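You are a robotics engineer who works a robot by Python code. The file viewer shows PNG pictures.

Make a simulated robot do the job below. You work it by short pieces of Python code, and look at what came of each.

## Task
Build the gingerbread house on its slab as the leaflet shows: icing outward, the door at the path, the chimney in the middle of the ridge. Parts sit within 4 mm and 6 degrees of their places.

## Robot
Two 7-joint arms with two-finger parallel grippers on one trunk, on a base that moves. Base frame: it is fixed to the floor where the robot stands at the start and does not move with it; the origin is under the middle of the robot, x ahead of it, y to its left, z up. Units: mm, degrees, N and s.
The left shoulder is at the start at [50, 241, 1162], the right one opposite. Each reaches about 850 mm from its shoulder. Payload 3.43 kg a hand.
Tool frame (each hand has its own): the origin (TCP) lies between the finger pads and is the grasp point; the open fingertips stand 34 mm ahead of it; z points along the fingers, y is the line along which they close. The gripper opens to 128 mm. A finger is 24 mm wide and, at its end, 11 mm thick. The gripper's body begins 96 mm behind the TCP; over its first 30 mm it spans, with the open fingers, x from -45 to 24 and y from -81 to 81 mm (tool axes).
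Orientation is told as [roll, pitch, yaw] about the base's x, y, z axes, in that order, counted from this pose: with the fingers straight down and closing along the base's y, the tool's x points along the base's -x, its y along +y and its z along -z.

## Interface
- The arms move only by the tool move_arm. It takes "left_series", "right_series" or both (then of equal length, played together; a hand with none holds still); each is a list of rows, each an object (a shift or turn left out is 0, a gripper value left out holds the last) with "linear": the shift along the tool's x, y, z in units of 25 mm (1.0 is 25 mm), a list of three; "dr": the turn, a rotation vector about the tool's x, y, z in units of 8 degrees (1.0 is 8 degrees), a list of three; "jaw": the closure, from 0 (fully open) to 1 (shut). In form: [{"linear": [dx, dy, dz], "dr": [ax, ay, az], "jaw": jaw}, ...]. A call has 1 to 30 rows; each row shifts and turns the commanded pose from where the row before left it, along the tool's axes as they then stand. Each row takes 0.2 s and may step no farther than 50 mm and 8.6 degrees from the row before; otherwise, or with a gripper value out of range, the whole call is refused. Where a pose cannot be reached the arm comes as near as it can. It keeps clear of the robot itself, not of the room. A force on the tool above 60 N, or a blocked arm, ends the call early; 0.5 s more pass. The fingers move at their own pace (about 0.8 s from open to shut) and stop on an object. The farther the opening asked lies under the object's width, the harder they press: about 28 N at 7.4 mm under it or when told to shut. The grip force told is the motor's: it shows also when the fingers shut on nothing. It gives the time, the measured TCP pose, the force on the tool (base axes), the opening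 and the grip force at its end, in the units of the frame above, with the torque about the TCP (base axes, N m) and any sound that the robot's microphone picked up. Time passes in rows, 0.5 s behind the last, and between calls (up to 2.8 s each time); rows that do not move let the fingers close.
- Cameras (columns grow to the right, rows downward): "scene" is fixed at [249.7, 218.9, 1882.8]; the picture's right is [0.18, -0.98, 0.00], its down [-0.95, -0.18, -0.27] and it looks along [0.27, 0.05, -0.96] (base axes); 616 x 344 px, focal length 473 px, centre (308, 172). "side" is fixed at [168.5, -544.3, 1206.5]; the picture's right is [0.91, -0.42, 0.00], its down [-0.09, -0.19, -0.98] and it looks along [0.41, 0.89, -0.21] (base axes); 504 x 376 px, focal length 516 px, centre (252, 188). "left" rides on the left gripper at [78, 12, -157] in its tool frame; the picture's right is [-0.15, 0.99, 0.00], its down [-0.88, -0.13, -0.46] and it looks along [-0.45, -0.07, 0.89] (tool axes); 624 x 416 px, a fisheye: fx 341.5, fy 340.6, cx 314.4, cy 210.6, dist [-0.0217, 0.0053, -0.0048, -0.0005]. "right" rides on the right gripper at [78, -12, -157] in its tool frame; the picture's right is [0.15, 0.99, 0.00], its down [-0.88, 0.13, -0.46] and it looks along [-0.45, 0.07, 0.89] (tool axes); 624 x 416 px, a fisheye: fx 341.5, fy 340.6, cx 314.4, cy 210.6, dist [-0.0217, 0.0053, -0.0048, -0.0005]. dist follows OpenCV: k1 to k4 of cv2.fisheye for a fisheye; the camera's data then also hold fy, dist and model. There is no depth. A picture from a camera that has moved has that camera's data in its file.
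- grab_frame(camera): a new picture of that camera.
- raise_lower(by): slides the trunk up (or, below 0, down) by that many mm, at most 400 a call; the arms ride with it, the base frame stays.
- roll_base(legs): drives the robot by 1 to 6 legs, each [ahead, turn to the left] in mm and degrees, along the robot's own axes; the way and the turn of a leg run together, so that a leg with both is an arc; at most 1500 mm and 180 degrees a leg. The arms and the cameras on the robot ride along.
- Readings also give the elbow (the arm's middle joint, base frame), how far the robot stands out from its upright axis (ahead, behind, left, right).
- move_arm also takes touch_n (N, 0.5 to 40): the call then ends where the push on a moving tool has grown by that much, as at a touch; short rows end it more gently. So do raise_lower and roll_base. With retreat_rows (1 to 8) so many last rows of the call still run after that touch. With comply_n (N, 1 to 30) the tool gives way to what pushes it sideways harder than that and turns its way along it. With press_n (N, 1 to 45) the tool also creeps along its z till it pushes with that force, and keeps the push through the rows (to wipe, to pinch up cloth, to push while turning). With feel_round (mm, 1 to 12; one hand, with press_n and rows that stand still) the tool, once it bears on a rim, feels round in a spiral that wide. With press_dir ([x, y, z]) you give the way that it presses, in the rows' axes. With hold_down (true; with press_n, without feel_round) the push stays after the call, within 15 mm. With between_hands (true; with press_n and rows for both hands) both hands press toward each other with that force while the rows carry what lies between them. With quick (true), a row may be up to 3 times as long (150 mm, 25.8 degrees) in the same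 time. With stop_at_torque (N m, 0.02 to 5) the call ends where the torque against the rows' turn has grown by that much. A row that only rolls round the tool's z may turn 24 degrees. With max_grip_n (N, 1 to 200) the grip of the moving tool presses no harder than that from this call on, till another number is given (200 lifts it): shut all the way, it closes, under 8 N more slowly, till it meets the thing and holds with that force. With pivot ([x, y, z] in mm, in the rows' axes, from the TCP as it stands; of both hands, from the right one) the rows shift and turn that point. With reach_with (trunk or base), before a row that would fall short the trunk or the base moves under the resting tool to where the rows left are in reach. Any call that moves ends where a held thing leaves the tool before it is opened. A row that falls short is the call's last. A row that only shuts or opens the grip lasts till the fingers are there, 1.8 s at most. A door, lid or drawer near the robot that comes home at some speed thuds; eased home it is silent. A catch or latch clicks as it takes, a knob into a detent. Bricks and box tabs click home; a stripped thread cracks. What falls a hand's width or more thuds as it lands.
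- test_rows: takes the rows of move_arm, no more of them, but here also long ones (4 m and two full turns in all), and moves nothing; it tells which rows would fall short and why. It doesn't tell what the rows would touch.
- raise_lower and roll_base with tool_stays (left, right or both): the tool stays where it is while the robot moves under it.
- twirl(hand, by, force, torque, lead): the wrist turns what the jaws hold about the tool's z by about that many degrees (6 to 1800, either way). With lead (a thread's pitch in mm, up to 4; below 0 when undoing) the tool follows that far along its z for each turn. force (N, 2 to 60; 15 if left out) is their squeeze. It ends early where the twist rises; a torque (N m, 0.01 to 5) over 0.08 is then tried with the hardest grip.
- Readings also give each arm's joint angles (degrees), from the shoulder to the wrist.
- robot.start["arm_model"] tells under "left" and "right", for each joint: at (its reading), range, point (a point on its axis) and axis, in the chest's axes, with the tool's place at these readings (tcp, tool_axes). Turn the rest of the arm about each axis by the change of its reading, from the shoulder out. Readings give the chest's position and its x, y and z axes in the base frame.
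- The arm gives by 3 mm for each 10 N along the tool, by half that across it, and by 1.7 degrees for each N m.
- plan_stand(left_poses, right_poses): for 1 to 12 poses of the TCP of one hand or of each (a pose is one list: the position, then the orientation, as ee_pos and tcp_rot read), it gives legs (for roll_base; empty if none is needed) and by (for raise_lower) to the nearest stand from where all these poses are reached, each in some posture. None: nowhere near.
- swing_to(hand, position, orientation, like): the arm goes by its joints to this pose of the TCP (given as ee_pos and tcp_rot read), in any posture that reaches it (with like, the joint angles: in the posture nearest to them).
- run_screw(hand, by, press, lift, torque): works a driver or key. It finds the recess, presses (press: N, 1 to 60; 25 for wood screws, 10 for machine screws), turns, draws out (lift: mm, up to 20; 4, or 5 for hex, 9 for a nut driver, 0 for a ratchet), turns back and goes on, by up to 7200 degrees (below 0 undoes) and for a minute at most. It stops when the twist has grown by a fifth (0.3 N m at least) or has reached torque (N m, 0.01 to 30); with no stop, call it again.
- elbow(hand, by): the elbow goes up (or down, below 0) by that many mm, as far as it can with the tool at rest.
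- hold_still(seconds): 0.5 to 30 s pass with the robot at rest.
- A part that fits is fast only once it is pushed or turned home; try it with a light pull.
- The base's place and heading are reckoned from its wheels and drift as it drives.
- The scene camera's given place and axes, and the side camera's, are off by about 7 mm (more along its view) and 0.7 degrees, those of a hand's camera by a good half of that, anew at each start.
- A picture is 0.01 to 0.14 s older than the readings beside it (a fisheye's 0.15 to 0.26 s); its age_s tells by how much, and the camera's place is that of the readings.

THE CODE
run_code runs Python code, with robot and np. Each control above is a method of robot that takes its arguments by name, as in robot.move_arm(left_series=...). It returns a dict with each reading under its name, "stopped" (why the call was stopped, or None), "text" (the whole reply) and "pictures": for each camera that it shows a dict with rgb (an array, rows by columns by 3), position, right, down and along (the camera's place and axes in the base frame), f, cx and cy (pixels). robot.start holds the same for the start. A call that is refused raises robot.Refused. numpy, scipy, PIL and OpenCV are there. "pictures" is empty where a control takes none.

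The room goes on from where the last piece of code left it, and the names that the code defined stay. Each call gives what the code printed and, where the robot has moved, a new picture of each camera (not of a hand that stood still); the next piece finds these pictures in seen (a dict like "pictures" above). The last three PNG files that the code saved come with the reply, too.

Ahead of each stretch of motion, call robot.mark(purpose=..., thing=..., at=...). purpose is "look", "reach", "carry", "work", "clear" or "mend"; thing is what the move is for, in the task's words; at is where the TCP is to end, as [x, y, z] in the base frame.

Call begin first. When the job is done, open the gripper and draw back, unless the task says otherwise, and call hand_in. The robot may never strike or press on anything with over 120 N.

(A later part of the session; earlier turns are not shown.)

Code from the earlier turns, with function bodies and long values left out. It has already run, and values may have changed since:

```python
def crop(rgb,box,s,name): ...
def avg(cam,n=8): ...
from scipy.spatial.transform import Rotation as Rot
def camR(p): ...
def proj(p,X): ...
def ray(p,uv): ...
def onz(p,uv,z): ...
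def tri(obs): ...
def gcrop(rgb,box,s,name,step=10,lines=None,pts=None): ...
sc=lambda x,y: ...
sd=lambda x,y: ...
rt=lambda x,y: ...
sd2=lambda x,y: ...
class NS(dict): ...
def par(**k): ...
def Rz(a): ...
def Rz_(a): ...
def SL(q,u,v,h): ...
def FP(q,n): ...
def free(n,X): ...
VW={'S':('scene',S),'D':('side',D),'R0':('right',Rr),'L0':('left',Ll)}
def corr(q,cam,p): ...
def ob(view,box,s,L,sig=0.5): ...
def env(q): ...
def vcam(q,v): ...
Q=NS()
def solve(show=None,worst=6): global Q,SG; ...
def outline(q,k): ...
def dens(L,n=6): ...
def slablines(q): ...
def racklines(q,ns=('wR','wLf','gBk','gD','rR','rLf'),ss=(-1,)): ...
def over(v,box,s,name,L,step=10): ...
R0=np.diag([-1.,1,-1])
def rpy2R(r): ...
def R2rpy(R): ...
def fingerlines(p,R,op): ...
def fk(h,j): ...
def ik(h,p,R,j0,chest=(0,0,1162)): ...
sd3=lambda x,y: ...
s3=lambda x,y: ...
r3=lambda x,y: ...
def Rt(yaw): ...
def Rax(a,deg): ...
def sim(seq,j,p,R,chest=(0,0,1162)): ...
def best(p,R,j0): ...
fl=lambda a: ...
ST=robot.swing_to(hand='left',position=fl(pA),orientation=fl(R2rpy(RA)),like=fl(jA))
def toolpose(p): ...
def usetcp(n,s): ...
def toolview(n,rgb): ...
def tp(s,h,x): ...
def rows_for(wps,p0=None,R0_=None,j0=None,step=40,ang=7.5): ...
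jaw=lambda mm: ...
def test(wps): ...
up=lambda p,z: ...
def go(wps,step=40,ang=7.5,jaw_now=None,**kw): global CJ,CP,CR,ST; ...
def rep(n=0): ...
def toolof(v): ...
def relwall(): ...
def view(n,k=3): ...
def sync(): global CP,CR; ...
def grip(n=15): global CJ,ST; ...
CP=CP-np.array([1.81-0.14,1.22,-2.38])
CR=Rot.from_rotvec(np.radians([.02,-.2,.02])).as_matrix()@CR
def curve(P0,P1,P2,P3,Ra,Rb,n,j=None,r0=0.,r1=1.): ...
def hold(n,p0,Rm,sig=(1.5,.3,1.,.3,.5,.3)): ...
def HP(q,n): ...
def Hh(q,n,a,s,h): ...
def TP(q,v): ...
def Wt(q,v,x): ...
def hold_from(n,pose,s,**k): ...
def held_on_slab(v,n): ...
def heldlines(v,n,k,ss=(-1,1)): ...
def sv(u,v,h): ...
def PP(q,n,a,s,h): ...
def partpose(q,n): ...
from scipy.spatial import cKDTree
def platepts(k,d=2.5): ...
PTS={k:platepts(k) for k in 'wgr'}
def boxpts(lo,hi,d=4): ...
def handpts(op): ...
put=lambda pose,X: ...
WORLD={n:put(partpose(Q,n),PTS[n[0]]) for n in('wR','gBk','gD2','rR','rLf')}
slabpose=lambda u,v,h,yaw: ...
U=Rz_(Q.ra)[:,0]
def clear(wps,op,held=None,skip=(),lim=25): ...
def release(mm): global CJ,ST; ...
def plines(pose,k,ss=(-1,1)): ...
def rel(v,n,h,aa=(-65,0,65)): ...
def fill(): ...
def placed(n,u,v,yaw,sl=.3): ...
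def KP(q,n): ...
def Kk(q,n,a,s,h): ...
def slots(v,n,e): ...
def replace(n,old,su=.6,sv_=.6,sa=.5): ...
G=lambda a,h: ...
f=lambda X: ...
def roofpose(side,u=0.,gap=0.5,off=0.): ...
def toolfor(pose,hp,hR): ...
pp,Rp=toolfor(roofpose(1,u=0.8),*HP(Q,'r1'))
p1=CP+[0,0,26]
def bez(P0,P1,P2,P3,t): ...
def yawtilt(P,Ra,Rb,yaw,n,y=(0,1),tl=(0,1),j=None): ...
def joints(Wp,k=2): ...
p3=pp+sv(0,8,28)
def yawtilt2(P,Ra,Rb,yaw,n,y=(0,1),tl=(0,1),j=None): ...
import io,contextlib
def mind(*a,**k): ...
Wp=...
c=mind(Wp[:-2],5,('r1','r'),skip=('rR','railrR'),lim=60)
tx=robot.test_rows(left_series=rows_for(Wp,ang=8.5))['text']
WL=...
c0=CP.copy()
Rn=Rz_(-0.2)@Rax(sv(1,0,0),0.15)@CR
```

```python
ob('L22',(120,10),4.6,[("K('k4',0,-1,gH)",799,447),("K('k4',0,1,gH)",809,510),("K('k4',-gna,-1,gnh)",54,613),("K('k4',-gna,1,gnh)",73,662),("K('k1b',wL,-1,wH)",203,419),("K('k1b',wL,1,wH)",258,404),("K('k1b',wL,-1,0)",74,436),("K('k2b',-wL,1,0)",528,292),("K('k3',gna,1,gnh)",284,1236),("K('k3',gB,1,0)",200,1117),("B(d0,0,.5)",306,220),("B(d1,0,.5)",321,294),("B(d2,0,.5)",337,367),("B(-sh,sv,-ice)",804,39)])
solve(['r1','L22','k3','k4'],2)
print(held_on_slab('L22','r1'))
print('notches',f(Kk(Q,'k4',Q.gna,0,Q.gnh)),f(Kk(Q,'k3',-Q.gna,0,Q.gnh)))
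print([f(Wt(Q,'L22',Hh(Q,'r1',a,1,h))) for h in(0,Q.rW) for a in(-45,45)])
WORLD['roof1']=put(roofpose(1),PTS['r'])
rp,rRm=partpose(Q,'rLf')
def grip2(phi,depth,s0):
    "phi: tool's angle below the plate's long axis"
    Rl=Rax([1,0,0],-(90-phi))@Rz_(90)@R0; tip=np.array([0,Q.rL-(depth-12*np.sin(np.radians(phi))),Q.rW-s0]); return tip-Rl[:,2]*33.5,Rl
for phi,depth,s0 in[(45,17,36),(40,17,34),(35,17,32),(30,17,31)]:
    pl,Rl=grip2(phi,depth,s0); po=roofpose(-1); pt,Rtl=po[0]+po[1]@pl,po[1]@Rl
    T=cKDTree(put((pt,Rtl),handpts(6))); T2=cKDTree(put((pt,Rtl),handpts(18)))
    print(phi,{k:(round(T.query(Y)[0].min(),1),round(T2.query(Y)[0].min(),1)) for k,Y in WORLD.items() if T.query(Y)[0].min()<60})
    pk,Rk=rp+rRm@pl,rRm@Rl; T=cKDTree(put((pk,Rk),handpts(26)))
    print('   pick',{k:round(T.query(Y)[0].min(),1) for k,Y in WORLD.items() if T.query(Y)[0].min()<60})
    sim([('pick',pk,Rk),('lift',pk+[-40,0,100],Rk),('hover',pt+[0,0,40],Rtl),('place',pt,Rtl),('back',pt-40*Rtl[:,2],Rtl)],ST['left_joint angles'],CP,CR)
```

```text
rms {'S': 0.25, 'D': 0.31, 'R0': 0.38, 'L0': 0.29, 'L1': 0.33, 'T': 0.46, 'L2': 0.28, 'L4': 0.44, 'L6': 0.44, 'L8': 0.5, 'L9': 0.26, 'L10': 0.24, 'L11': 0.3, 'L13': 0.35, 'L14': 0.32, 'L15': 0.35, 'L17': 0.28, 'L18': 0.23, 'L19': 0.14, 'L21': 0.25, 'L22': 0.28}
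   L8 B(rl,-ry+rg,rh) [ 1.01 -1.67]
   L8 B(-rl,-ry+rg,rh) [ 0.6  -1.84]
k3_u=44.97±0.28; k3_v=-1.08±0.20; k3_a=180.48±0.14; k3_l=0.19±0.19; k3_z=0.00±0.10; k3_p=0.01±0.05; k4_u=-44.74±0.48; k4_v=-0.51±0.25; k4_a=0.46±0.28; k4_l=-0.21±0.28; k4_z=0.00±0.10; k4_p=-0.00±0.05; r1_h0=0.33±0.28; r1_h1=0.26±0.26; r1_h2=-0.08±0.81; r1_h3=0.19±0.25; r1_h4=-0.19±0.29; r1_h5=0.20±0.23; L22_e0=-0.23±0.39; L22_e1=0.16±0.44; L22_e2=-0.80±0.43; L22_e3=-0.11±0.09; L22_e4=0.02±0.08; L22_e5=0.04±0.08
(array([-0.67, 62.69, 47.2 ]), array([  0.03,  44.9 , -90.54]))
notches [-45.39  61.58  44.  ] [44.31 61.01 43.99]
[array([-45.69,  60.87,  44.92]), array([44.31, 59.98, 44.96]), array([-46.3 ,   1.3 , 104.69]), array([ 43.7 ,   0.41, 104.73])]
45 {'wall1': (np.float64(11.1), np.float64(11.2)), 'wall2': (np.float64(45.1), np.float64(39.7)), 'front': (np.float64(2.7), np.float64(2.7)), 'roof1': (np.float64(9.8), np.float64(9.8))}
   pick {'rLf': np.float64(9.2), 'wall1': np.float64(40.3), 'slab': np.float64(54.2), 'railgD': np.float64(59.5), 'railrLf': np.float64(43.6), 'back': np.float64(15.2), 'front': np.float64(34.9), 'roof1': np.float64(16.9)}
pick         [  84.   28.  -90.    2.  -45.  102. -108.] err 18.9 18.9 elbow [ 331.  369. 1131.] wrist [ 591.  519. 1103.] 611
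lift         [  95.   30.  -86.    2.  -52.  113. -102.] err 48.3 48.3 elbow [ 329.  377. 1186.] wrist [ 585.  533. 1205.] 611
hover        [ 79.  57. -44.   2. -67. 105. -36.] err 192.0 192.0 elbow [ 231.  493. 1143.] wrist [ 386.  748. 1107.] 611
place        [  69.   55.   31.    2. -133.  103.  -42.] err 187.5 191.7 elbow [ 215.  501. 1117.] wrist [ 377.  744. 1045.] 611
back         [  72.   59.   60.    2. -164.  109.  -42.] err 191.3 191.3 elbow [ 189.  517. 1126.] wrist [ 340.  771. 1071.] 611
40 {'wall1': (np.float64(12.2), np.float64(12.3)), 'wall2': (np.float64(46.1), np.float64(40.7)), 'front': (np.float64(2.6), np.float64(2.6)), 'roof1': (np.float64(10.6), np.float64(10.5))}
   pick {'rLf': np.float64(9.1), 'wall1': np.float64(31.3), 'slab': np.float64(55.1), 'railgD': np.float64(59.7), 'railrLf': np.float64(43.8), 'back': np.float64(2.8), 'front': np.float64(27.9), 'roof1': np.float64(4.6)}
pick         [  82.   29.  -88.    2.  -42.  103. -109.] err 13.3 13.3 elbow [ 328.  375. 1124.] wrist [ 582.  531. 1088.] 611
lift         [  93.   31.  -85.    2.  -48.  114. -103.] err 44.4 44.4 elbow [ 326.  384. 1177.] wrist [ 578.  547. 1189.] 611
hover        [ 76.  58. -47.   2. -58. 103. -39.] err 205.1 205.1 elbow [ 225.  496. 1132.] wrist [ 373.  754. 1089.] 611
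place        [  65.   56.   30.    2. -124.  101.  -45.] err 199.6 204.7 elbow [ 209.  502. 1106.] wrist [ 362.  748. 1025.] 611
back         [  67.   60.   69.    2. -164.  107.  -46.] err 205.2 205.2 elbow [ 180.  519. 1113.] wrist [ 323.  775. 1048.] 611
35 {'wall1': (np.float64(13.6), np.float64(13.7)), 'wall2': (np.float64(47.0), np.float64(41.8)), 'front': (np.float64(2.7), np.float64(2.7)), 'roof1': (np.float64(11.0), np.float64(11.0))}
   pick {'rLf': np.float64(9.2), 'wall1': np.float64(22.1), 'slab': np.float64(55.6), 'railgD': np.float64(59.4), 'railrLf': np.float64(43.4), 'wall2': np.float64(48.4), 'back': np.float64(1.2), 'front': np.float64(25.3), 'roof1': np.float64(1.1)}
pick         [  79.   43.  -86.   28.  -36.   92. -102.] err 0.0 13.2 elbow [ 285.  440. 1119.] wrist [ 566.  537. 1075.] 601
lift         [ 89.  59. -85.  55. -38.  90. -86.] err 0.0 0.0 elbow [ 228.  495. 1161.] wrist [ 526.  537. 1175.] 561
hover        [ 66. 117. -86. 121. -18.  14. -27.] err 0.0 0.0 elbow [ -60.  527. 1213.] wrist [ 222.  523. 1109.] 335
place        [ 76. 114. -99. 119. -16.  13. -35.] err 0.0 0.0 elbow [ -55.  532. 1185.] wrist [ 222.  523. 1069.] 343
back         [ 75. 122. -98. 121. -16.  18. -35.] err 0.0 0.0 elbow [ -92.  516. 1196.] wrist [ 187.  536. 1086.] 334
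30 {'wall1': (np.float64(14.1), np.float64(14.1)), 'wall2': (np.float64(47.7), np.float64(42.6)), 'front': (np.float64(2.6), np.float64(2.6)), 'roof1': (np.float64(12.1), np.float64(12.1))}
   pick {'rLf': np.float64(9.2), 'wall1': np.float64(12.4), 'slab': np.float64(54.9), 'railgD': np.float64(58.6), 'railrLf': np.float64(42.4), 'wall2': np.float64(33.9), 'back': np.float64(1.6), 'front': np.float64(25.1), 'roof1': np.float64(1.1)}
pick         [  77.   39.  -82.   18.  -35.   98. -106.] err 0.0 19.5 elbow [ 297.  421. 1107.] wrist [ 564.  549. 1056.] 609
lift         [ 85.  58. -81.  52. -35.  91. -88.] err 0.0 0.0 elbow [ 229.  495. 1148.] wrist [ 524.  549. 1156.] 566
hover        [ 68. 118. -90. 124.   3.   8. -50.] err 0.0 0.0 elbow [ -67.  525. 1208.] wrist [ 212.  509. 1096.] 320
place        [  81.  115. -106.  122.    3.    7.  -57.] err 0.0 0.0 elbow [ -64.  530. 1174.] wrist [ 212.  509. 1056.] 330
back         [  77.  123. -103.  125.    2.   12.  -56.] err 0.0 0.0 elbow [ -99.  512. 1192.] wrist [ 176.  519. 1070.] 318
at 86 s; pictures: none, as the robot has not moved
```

```python
for phi,depth,s0 in[(50,16.5,37),(55,16.5,39),(60,16.5,42)]:
    pl,Rl=grip2(phi,depth,s0); po=roofpose(-1); pt,Rtl=po[0]+po[1]@pl,po[1]@Rl
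    T=cKDTree(put((pt,Rtl),handpts(6))); T2=cKDTree(put((pt,Rtl),handpts(18)))
    print(phi,{k:(float(round(T.query(Y)[0].min(),1)),float(round(T2.query(Y)[0].min(),1))) for k,Y in WORLD.items() if T.query(Y)[0].min()<60})
    pk,Rk=rp+rRm@pl,rRm@Rl; T=cKDTree(put((pk,Rk),handpts(26)))
    print('   pick',{k:float(round(T.query(Y)[0].min(),1)) for k,Y in WORLD.items() if T.query(Y)[0].min()<60})
    j,e=ik('left',pk,Rk,[87,47,-100,40,-37,84,-97])
    sim([('pre',pk+[0,0,55],Rk),('pick',pk,Rk),('lift',pk+[-40,0,100],Rk),('hover',pt+[0,0,40],Rtl),('place',pt,Rtl),('back',pt-40*Rtl[:,2],Rtl)],j,pk,Rk)
```

```text
50 {'wall1': (11.4, 11.5), 'wall2': (44.5, 39.0), 'front': (3.3, 3.3), 'roof1': (8.3, 8.3)}
   pick {'rLf': 9.2, 'wall1': 49.8, 'slab': 53.3, 'railgD': 59.7, 'railrLf': 43.8, 'back': 29.1, 'front': 42.4, 'roof1': 30.5}
pre          [  97.   48. -102.   45.  -42.   86.  -88.] err 0.0 0.0 elbow [ 273.  457. 1183.] wrist [ 571.  493. 1176.] 579
pick         [  90.   47. -102.   44.  -41.   82.  -93.] err 0.0 0.0 elbow [ 275.  455. 1160.] wrist [ 571.  493. 1121.] 580
lift         [ 104.   57. -102.   61.  -44.   86.  -80.] err 0.0 0.0 elbow [ 231.  490. 1202.] wrist [ 531.  493. 1221.] 546
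hover        [ 98. 110. -99. 109. -52.  45.   6.] err 0.0 0.0 elbow [ -37.  539. 1147.] wrist [ 262.  561. 1143.] 385
place        [  98.  110. -107.  109.  -49.   40.   -2.] err 0.0 0.0 elbow [ -35.  540. 1144.] wrist [ 262.  561. 1103.] 389
back         [  98.  115. -102.  109.  -49.   47.   -2.] err 0.0 0.0 elbow [ -62.  530. 1141.] wrist [ 234.  580. 1124.] 388
55 {'wall1': (10.9, 10.9), 'wall2': (43.6, 37.9), 'front': (3.3, 3.3), 'roof1': (6.8, 6.8)}
   pick {'rLf': 9.2, 'wall1': 58.3, 'slab': 51.7, 'railgD': 58.5, 'railrLf': 42.3, 'back': 42.3, 'front': 50.7, 'roof1': 44.0}
pre          [  99.   47. -104.   48.  -46.   85.  -85.] err 0.0 0.0 elbow [ 273.  455. 1192.] wrist [ 573.  475. 1189.] 574
pick         [  93.   47. -104.   48.  -45.   80.  -89.] err 0.0 0.0 elbow [ 275.  455. 1169.] wrist [ 573.  475. 1134.] 574
lift         [ 106.   56. -104.   63.  -48.   86.  -77.] err 0.0 0.0 elbow [ 234.  487. 1211.] wrist [ 533.  475. 1234.] 542
hover        [ 104.  107. -102.  105.  -53.   53.    6.] err 0.0 0.0 elbow [ -20.  543. 1140.] wrist [ 279.  572. 1151.] 403
place        [ 103.  107. -109.  104.  -50.   48.   -0.] err 0.0 0.0 elbow [ -19.  543. 1139.] wrist [ 279.  572. 1111.] 406
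back         [ 104.  112. -104.  104.  -50.   55.    0.] err 0.0 0.0 elbow [ -42.  537. 1134.] wrist [ 254.  592. 1135.] 407
60 {'wall1': (9.6, 9.7), 'tree': (59.7, 59.7), 'wall2': (42.7, 36.8), 'front': (3.4, 3.4), 'roof1': (4.6, 4.6)}
   pick {'rLf': 9.1, 'slab': 49.6, 'leaflet': 59.8, 'railgD': 56.3, 'railrLf': 39.2, 'back': 52.9, 'front': 59.0, 'roof1': 56.7}
pre          [ 101.   46. -106.   50.  -49.   84.  -82.] err 0.0 0.0 elbow [ 275.  452. 1201.] wrist [ 575.  456. 1198.] 569
pick         [  95.   47. -106.   51.  -49.   79.  -85.] err 0.0 0.0 elbow [ 277.  453. 1178.] wrist [ 575.  456. 1143.] 568
lift         [ 109.   55. -106.   65.  -51.   86.  -74.] err 0.0 0.0 elbow [ 237.  483. 1219.] wrist [ 535.  456. 1243.] 537
hover        [ 109.  104. -105.  101.  -52.   60.    6.] err 0.0 0.0 elbow [  -0.  547. 1139.] wrist [ 298.  581. 1158.] 421
place        [ 108.  104. -111.  100.  -50.   55.    0.] err 0.0 0.0 elbow [  -0.  547. 1138.] wrist [ 298.  581. 1118.] 423
back         [ 109.  108. -106.   99.  -51.   62.    1.] err 0.0 0.0 elbow [ -19.  543. 1133.] wrist [ 275.  603. 1143.] 427
at 86 s; pictures: none, as the robot has not moved
```

```python
pl,Rl=grip2(50,16.5,38); pk,Rk=rp+rRm@pl,rRm@Rl
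p1=CP-44*CR[:,2]; p3=pk+[0,0,62]
Wp=[(p1,CR,None,13)]+curve(p1,p1+sv(5,-35,40),p3+[0,0,45],p3,CR,Rk,16,jaw(26))+[(pk+[0,0,46],Rk,None,8),(pk+[0,0,8],Rk,None,13),(pk,Rk,None,3)]
mind(Wp,24,lim=60); mind(Wp[:10],24,lim=60)
print(robot.test_rows(left_series=rows_for(Wp,ang=8.5))['text']); joints(Wp)
```

```text
rows 28 clearances {'rLf': (8.1, np.float64(19.0)), 'wall1': (39.3, np.float64(0.5)), 'wall2': (32.2, np.float64(0.1)), 'back': (28.2, np.float64(20.0)), 'front': (28.4, np.float64(0.8)), 'roof1': (8.4, np.float64(0.1)), 'railrLf': (43.0, np.float64(20.0)), 'slab': (52.6, np.float64(20.0)), 'railgD': (59.8, np.float64(20.0))}
rows 13 clearances {'rLf': (57.9, np.float64(0.1)), 'wall1': (39.3, np.float64(0.5)), 'wall2': (32.2, np.float64(0.1)), 'back': (30.0, np.float64(0.1)), 'front': (28.4, np.float64(0.8)), 'roof1': (8.4, np.float64(0.1))}
every row is in reach
[ 117.   39. -129.   84. -100.  103. -138.] 0.0 [ 278.  425. 1265.] [ 528.  279. 1184.]
[ 116.   37. -124.   72.  -91.  106. -136.] 0.0 [ 288.  414. 1263.] [ 561.  297. 1219.]
[ 113.   34. -121.   58.  -83.  109. -134.] 0.0 [ 301.  398. 1257.] [ 591.  320. 1244.]
[ 109.   30. -117.   43.  -76.  111. -131.] 0.0 [ 315.  380. 1246.] [ 613.  349. 1260.]
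[ 105.   26. -113.   27.  -70.  114. -128.] 0.0 [ 329.  359. 1231.] [ 627.  379. 1265.]
[ 102.   20. -118.    9.  -57.  115. -127.] 0.8 [ 343.  330. 1213.] [ 629.  410. 1259.]
[  99.   22. -112.    7.  -51.  113. -117.] 0.0 [ 341.  341. 1203.] [ 622.  441. 1243.]
[  96.   23. -107.    2.  -46.  110. -110.] 8.7 [ 342.  346. 1186.] [ 612.  472. 1217.]
[  92.   27. -101.    2.  -41.  106. -103.] 25.1 [ 336.  362. 1169.] [ 600.  505. 1181.]
[  86.   27. -100.    2.  -40.  101. -106.] 24.5 [ 335.  362. 1140.] [ 599.  505. 1125.]
[  85.   27. -100.    2.  -40.  101. -107.] 24.0 [ 335.  362. 1136.] [ 599.  505. 1117.]
at 86 s; pictures: scene, side
```

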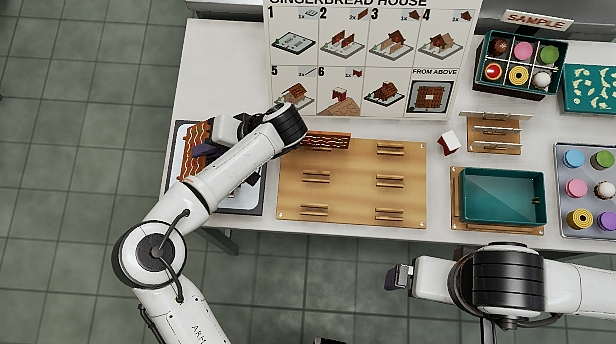

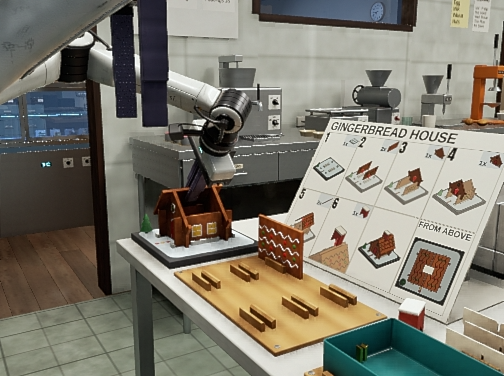

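```python
Ra0=Rax(U,-45)@CR; Rb0=Rax(U,40)@Rk; rv=Rot.from_matrix(Rb0@Ra0.T).as_rotvec(); print(np.degrees(rv))
mid=[(bez(p1,p1+sv(5,-35,40),p3+[-5,0,40],p3,t),Rax(U,45-85*t)@Rot.from_rotvec(rv*t).as_matrix()@Ra0,jaw(26),49) for t in np.arange(1,17)/16]
Wp=[(p1,CR,None,13)]+mid+[(pk+[0,0,46],Rk,None,8),(pk+[0,0,8],Rk,None,13),(pk,Rk,None,3)]
c=mind(Wp,24,lim=60); tx=robot.test_rows(left_series=rows_for(Wp,ang=8.5))['text']; print(tx); joints(Wp)
if min(v[0] for v in c.values())>7.5 and c['back'][0]>20 and tx.startswith('every row'):
    robot.mark(purpose='clear',thing='first roof plate',at=fl(p1))
    release(24)
    robot.mark(purpose='reach',thing='second roof plate',at=fl(pk))
    go(Wp,ang=8.5)
    view('L23'); fill(); rel('L23','rLf',Q.rW-38,(0,68))
    over('L23',(130,0,470,295),4.2,'a.png',racklines(Q,('rLf',),(-1,1)),50)
    VW['D23']=('side',avg('side',4)); VW['S23']=('scene',avg('scene',4))
    over('D23',(130,160,320,290),7,'c.png',plines(roofpose(1),'r',(1,))+racklines(Q,('rLf',))+fingerlines(*TP(Q,'L23'),26))
    over('S23',(158,100,358,222),7,'b.png',plines(roofpose(1),'r',(-1,)))
```

```text
[-0.3   0.42 90.21]
rows 28 clearances {'rLf': (8.1, np.float64(19.0)), 'wall1': (39.3, np.float64(0.5)), 'wall2': (32.2, np.float64(0.1)), 'back': (28.2, np.float64(20.0)), 'front': (28.4, np.float64(0.8)), 'roof1': (8.4, np.float64(0.1)), 'railrLf': (43.0, np.float64(20.0)), 'slab': (52.6, np.float64(20.0)), 'railgD': (59.8, np.float64(20.0))}
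every row is in reach
[ 117.   39. -129.   84. -100.  103. -138.] 0.0 [ 278.  425. 1265.] [ 528.  279. 1184.]
[ 119.   42. -124.   82.  -94.  101. -131.] 0.0 [ 267.  437. 1268.] [ 530.  298. 1224.]
[ 119.   44. -120.   78.  -88.   99. -124.] 0.0 [ 262.  443. 1267.] [ 535.  320. 1253.]
[ 118.   45. -116.   73.  -82.   97. -117.] 0.0 [ 261.  447. 1262.] [ 543.  344. 1270.]
[ 115.   45. -113.   67.  -75.   94. -110.] 0.0 [ 262.  449. 1254.] [ 551.  370. 1275.]
[ 112.   46. -110.   62.  -67.   91. -103.] 0.0 [ 265.  451. 1242.] [ 560.  398. 1268.]
[ 108.   47. -107.   56.  -60.   89.  -97.] 0.0 [ 268.  453. 1227.] [ 566.  428. 1250.]
[ 103.   47. -104.   51.  -51.   87.  -92.] 0.0 [ 270.  455. 1208.] [ 571.  460. 1221.]
[  97.   48. -101.   45.  -42.   87.  -88.] 0.0 [ 273.  457. 1185.] [ 571.  493. 1182.]
[  91.   47. -102.   45.  -41.   83.  -92.] 0.0 [ 275.  456. 1162.] [ 571.  493. 1128.]
[  90.   47. -102.   44.  -41.   82.  -93.] 0.0 [ 275.  455. 1159.] [ 571.  493. 1120.]
1 rows; stopped: None | t 86.9 pos [506.4, 474.9, 985.4] rot [45.2, -0.1, 6.1] 
 err [-0.37 -0.88 -0.43] [ 0.21  0.07 -0.22] F [0.2, -0.8, 0.3] T [-0.02, 0.0, 0.0] open 24.1 0.1 
 j [114.9, 42.5, -131.1, 84.2, -103.1, 98.9, -138.8] chest [-0.2, -1.3, 1161.1] [-0.8, 2.1, 0.1]
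["left joints allow a turn about the tool's z of: [30.0, -310.0]"]
28 rows; stopped: None | t 92.9 pos [589.0, 342.1, 939.5] rot [0.1, 40.2, 96.7] 
 err [ 0.26 -0.17 -0.13] [-0.2  -0.   -0.08] F [-0.1, -1.1, -0.4] T [-0.02, 0.01, -0.01] open 27.2 0.1 
 j [89.6, 47.3, -100.1, 44.4, -42.3, 82.2, -92.2] chest [-0.1, -1.3, 1161.4] [-0.8, 2.1, 0.1]
["left joints allow a turn about the tool's z of: [80.0, -270.0]"]
part in tool [array([46.  ,  0.11, 72.31]), array([-5.93,  0.21, 28.42])]
at 93 s; pictures: scene, left, side, a.png, c.png, b.png
```

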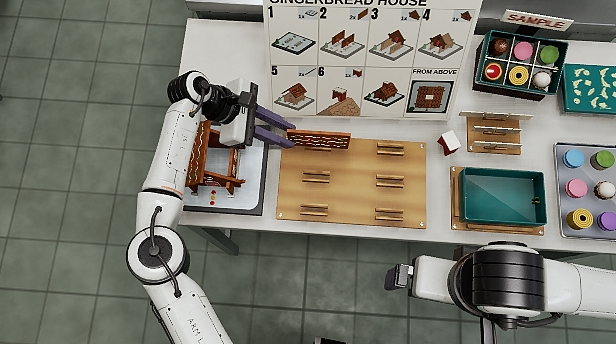

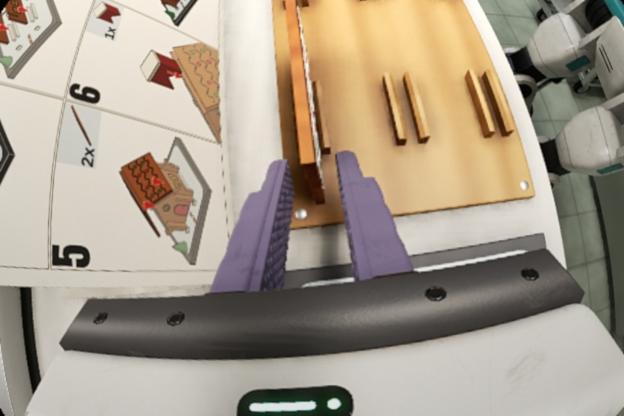

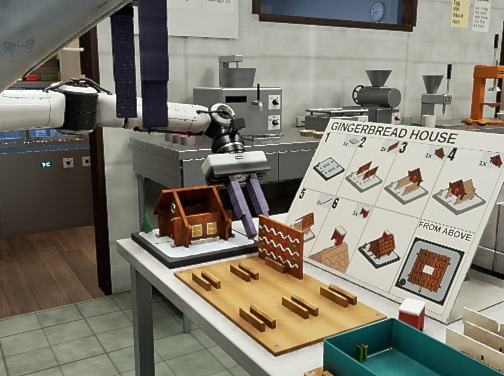

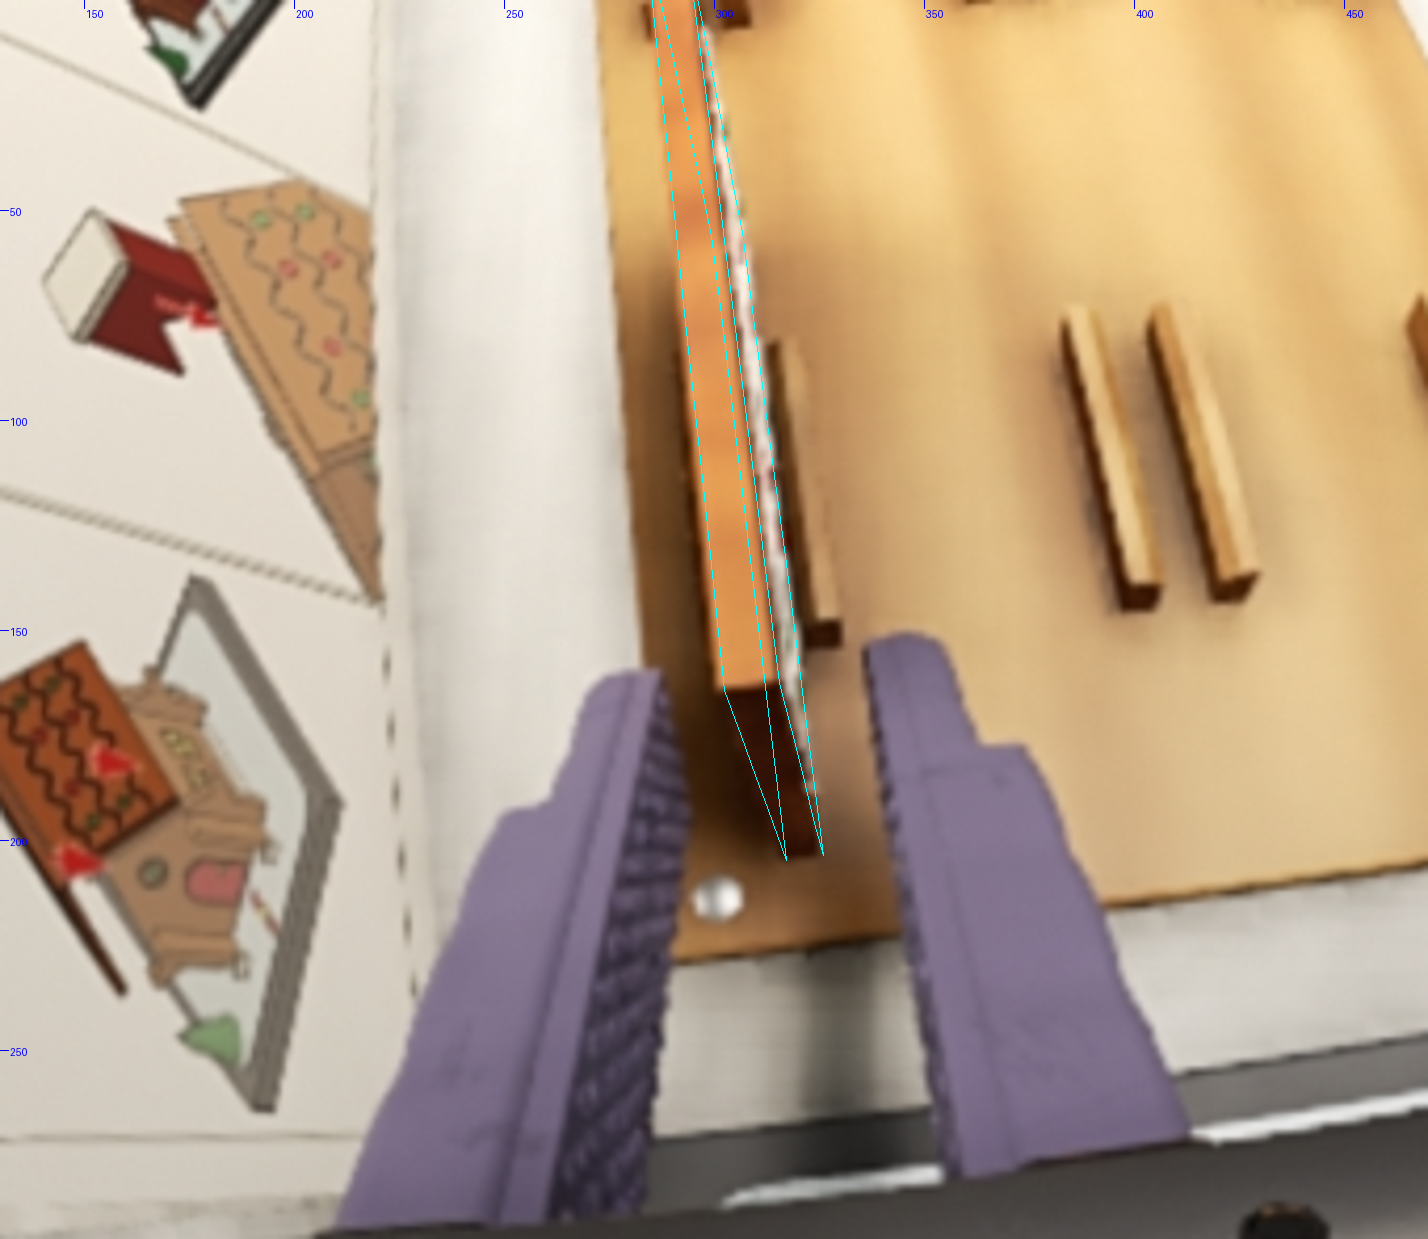

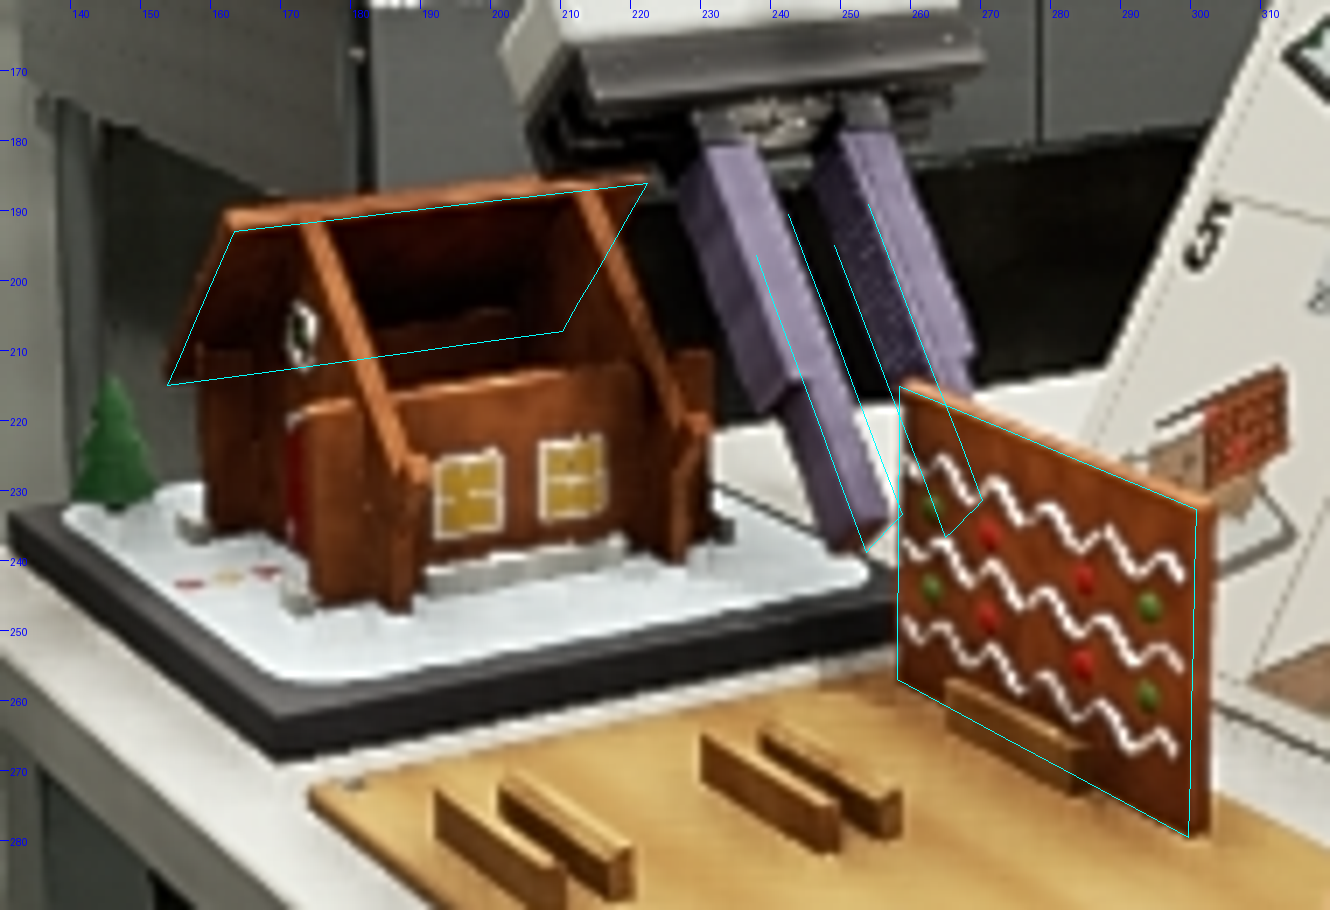

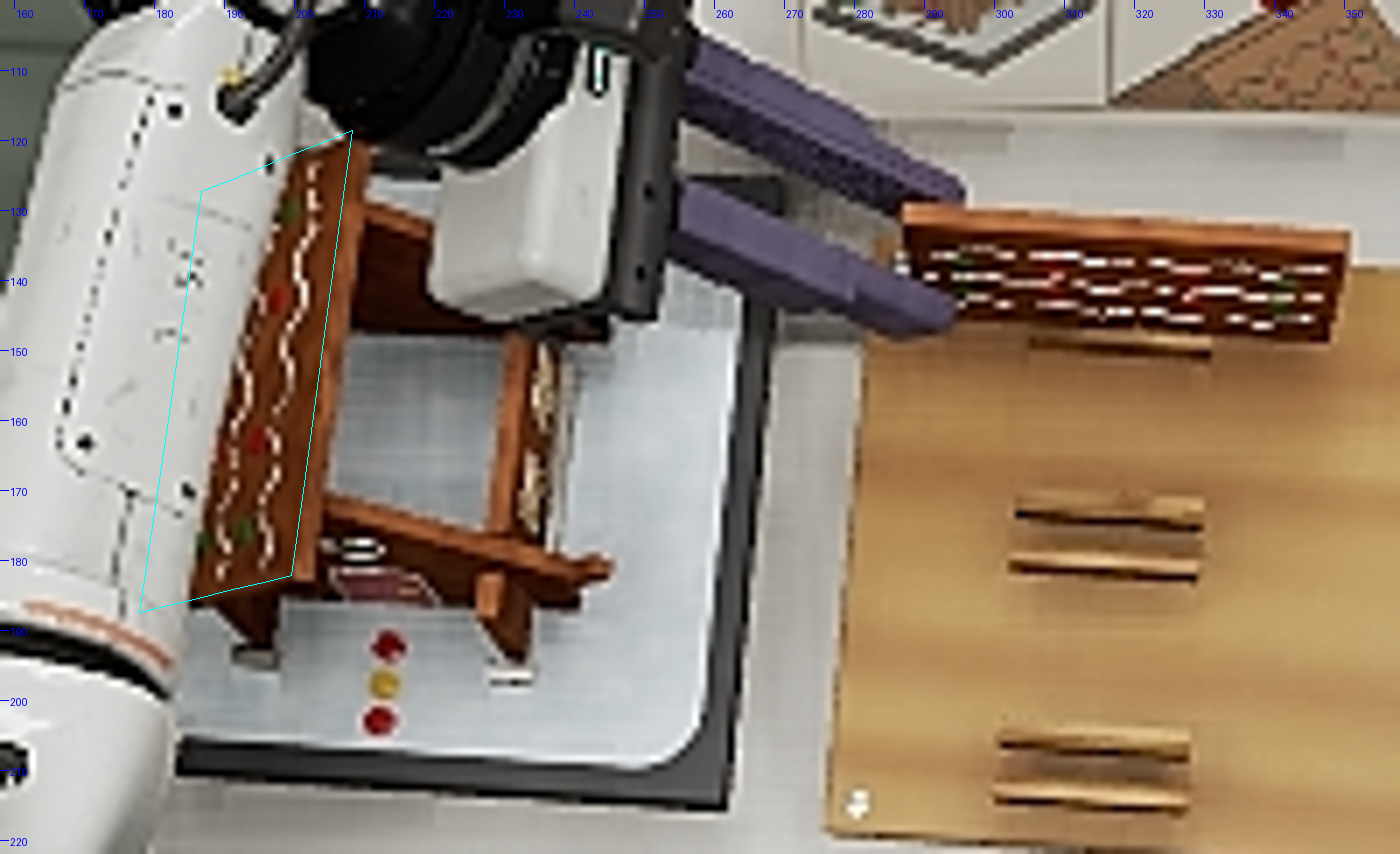

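```python
ob('L23',(130,0),4.2,[("P('rLf',rL,1,rW)",718,689),("P('rLf',rL,-1,rW)",776,682),("P('rLf',rL,1,0)",783,859),("P('rLf',rL,-1,0)",820,855),("F('sFL')",718,899)])
grip(25); view('L24'); hold_from('r2',partpose(Q,'rLf'),ST,sig=(1.2,.3,1.2,.4,1.5,.4)); fill()
pp,Rp=toolfor(roofpose(-1),*HP(Q,'r2'))
robot.mark(purpose='carry',thing='second roof plate',at=fl(pp))
if ST['left_opening']>2.5:
    go([(CP+[0,0,24],CR,None,8)])
    view('L25'); fill()
    over('L25',(200,0,420,260),4.5,'a.png',heldlines('L25','r2','r'),50)
    VW['D25']=('side',avg('side',4))
    over('D25',(220,170,320,290),9,'c.png',heldlines('L25','r2','r',(-1,)))
```

```text
1 rows; stopped: None | t 94.0 pos [588.3, 343.1, 939.2] rot [0.1, 40.2, 96.7] 
 err [-0.44  0.83 -0.43] [-0.2  -0.   -0.08] F [0.6, 0.2, -0.6] T [0.02, -0.04, 0.01] open 5.2 25.1 
 j [89.5, 47.3, -100.0, 44.3, -42.3, 82.3, -92.3] chest [-0.1, -1.3, 1161.4] [-0.8, 2.1, 0.1]
["left joints allow a turn about the tool's z of: [80.0, -270.0]"]
held [ 17.08   0.   108.2 ] [-0.   -0.76  0.65 -1.    0.    0.   -0.   -0.65 -0.76]
3 rows; stopped: None | t 95.1 pos [588.5, 343.1, 964.9] rot [0.1, 40.0, 96.8] 
 err [-0.24  0.83  1.27] [-0.    0.02  0.02] F [-0.3, 0.6, -0.2] T [0.05, 0.02, 0.04] open 5.4 24.6 
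 j [92.2, 47.7, -99.6, 45.0, -43.1, 84.2, -90.1] chest [-0.0, -1.2, 1161.4] [-0.8, 2.1, 0.1]
["left joints allow a turn about the tool's z of: [80.0, -270.0]"]
at 95 s; pictures: scene, left, side, a.png, c.png
```

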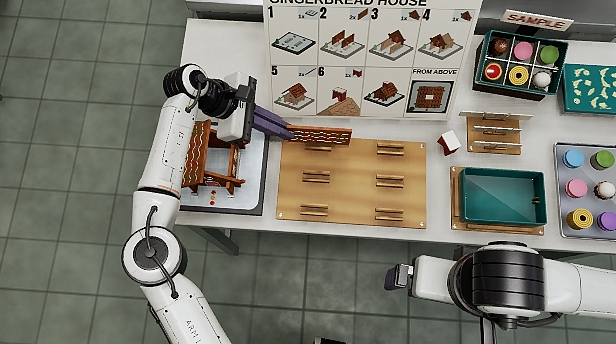

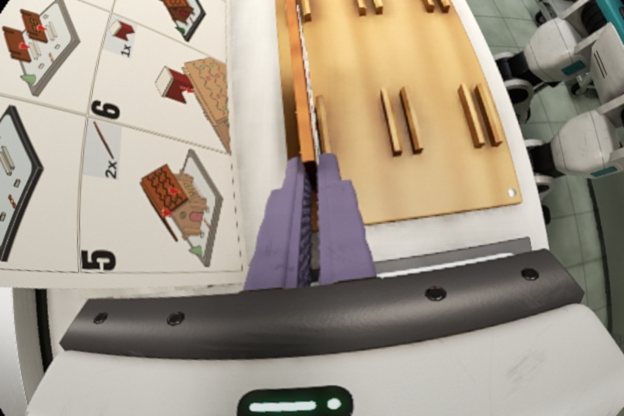

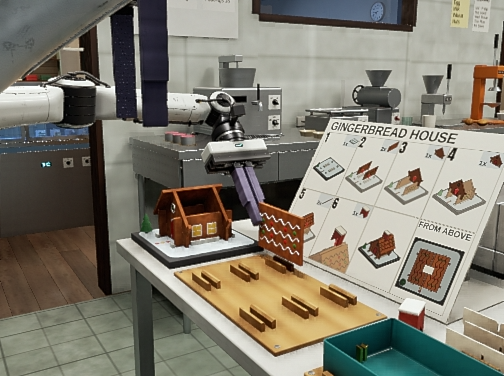

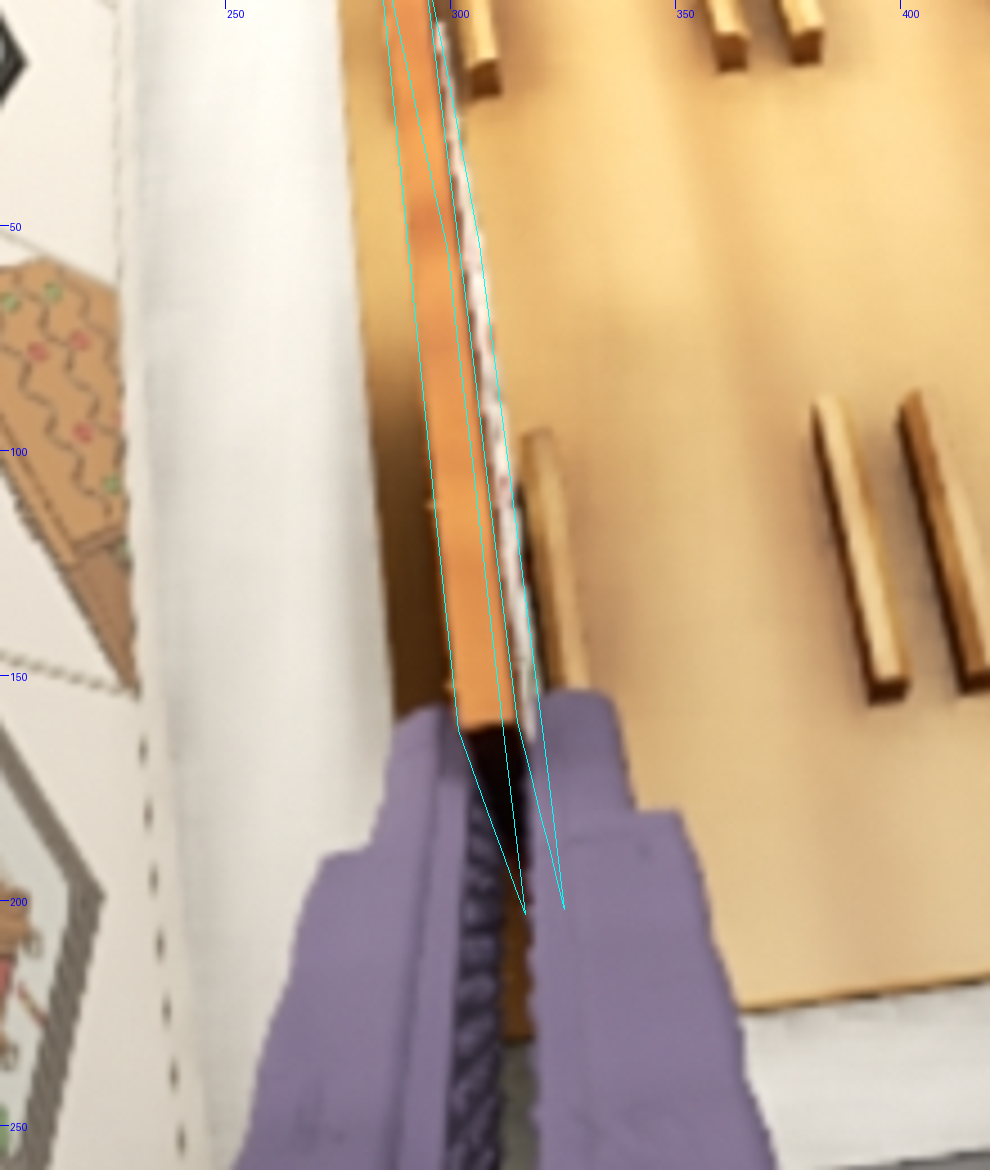

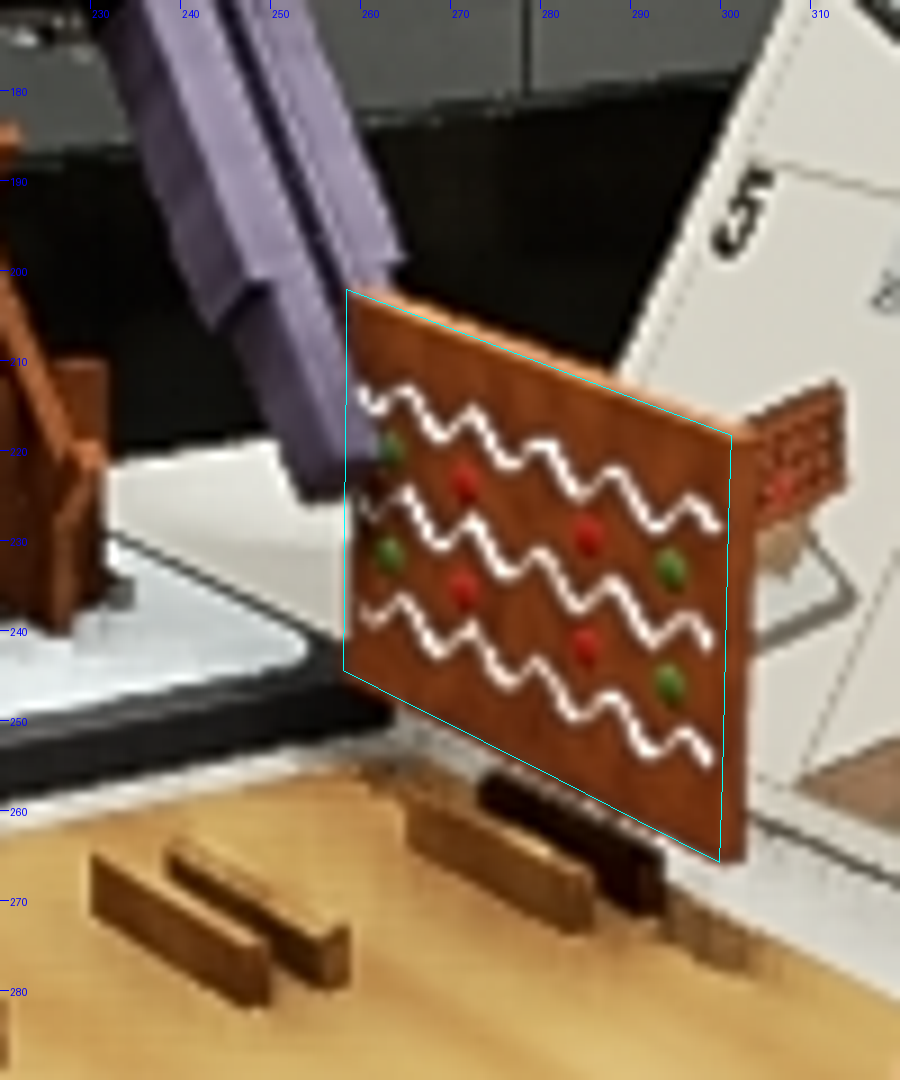

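```python
ob('T',(200,0),4.5,[("H('r2',rL,1,rW)",459,728),("H('r2',rL,-1,rW)",519,720)])
del WORLD['rLf']
N2=sv(0,-1,1)/2**.5; S2=sv(0,1,1)/2**.5
ph=pp+10*N2+3.5*S2; p3=pp+26*N2+9*S2+sv(-3,0,0)
Wp=yawtilt2((CP,CP+sv(-70,0,90),p3+sv(-25,-50,50),p3),CR,Rp,90,20,(.08,.82),(.3,.88))+[(ph,Rp,None,3.6)]
c=mind(Wp,6,('r2','r'),lim=60); c=mind(Wp[:-2],6,('r2','r'),lim=60); tx=robot.test_rows(left_series=rows_for(Wp,ang=8.5))['text']; print(tx); joints(Wp)
```

```text
rows 25 clearances {'slab': (50.2, np.float64(0.3)), 'railgD': (53.7, np.float64(2.0)), 'railrLf': (14.0, np.float64(0.3)), 'back': (4.0, np.float64(21.0)), 'front': (3.7, np.float64(21.0)), 'roof1': (8.1, np.float64(21.0)), 'wall1': (12.8, np.float64(21.0)), 'wall2': (54.6, np.float64(21.0))}
rows 19 clearances {'slab': (50.2, np.float64(0.3)), 'railgD': (53.7, np.float64(2.0)), 'railrLf': (14.0, np.float64(0.3)), 'back': (28.4, np.float64(19.0)), 'front': (27.8, np.float64(19.0)), 'roof1': (28.3, np.float64(19.0)), 'wall1': (37.8, np.float64(19.0))}
every row is in reach
[  94.   51. -100.   51.  -44.   83.  -88.] 0.0 [ 261.  469. 1173.] [ 560.  492. 1157.]
[  99.   61. -101.   68.  -47.   75.  -74.] 0.0 [ 215.  503. 1183.] [ 515.  489. 1179.]
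[ 103.   71. -102.   85.  -54.   67.  -56.] 0.0 [ 165.  529. 1185.] [ 462.  481. 1195.]
[ 106.   81. -102.   97.  -59.   60.  -41.] 0.0 [ 116.  544. 1177.] [ 409.  482. 1197.]
[ 106.   90. -102.  106.  -60.   54.  -28.] 0.0 [  68.  551. 1163.] [ 361.  490. 1187.]
[ 106.   98. -101.  113.  -63.   49.  -15.] 0.0 [  27.  551. 1151.] [ 321.  495. 1177.]
[ 104.  105. -100.  117.  -65.   45.   -1.] 0.0 [  -6.  546. 1144.] [ 290.  499. 1168.]
[102. 109. -99. 119. -67.  44.  12.] 0.0 [ -28.  541. 1142.] [ 270.  504. 1162.]
[ 102.  111. -101.  118.  -63.   43.   17.] 0.0 [ -40.  538. 1139.] [ 260.  519. 1150.]
[ 104.  112. -105.  114.  -58.   43.   10.] 0.0 [ -43.  536. 1134.] [ 258.  540. 1133.]
[ 105.  111. -110.  110.  -54.   42.    4.] 0.0 [ -38.  538. 1132.] [ 262.  555. 1111.]
at 95 s; pictures: scene, side
```

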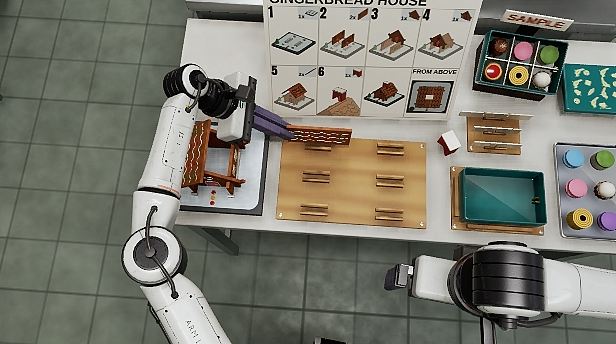

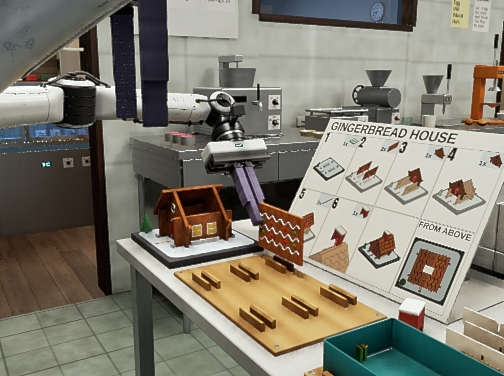

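```python
ph=pp+16*N2+6*S2+sv(-2,0,0); p3=pp+29*N2+10*S2+sv(-4,0,0)
Wp=yawtilt2((CP,CP+sv(-70,0,90),p3+sv(-25,-50,50),p3),CR,Rp,90,20,(.08,.82),(.3,.88))+[(ph,Rp,None,3.6)]
mind(Wp,6,('r2','r'),lim=30)
go(Wp,ang=8.5)
view('L26'); fill(); print(held_on_slab('L26','r2'))
WL=lambda:plines(KP(Q,'k1b'),'w')+plines(KP(Q,'k3'),'g')+plines(KP(Q,'k4'),'g')+plines(roofpose(1),'r')
over('L26',(110,0,450,295),4.2,'a.png',heldlines('L26','r2','r')+WL(),50)
gcrop(VW['L26'][1]['rgb'],(110,0,450,295),4.2,'b.png')
VW['D26']=('side',avg('side',4)); VW['S26']=('scene',avg('scene',4))
over('D26',(130,160,255,260),9,'c.png',heldlines('L26','r2','r',(-1,)))
```

```text
rows 24 clearances {'railrLf': (14.0, np.float64(0.3)), 'back': (9.2, np.float64(21.0)), 'front': (8.2, np.float64(21.0)), 'roof1': (11.4, np.float64(21.0)), 'wall1': (18.8, np.float64(21.0))}
24 rows; stopped: None | t 100.2 pos [424.8, 444.5, 987.3] rot [52.2, 27.2, -142.6] 
 err [-1.18  0.38 -1.64] [0.2  0.18 0.07] F [-0.7, 0.7, -0.9] T [-0.04, 0.05, 0.05] open 5.4 24.8 
 j [106.0, 111.5, -109.3, 111.4, -56.4, 43.2, 6.1] chest [-0.1, -1.3, 1161.4] [-0.8, 2.1, 0.1]
["left joints allow a turn about the tool's z of: [190.0, -260.0]"]
(array([ -3.2 , -70.75,  60.11]), array([ 0.22, 44.65, 90.23]))
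at 100 s; pictures: scene, left, side, a.png, b.png, c.png
```

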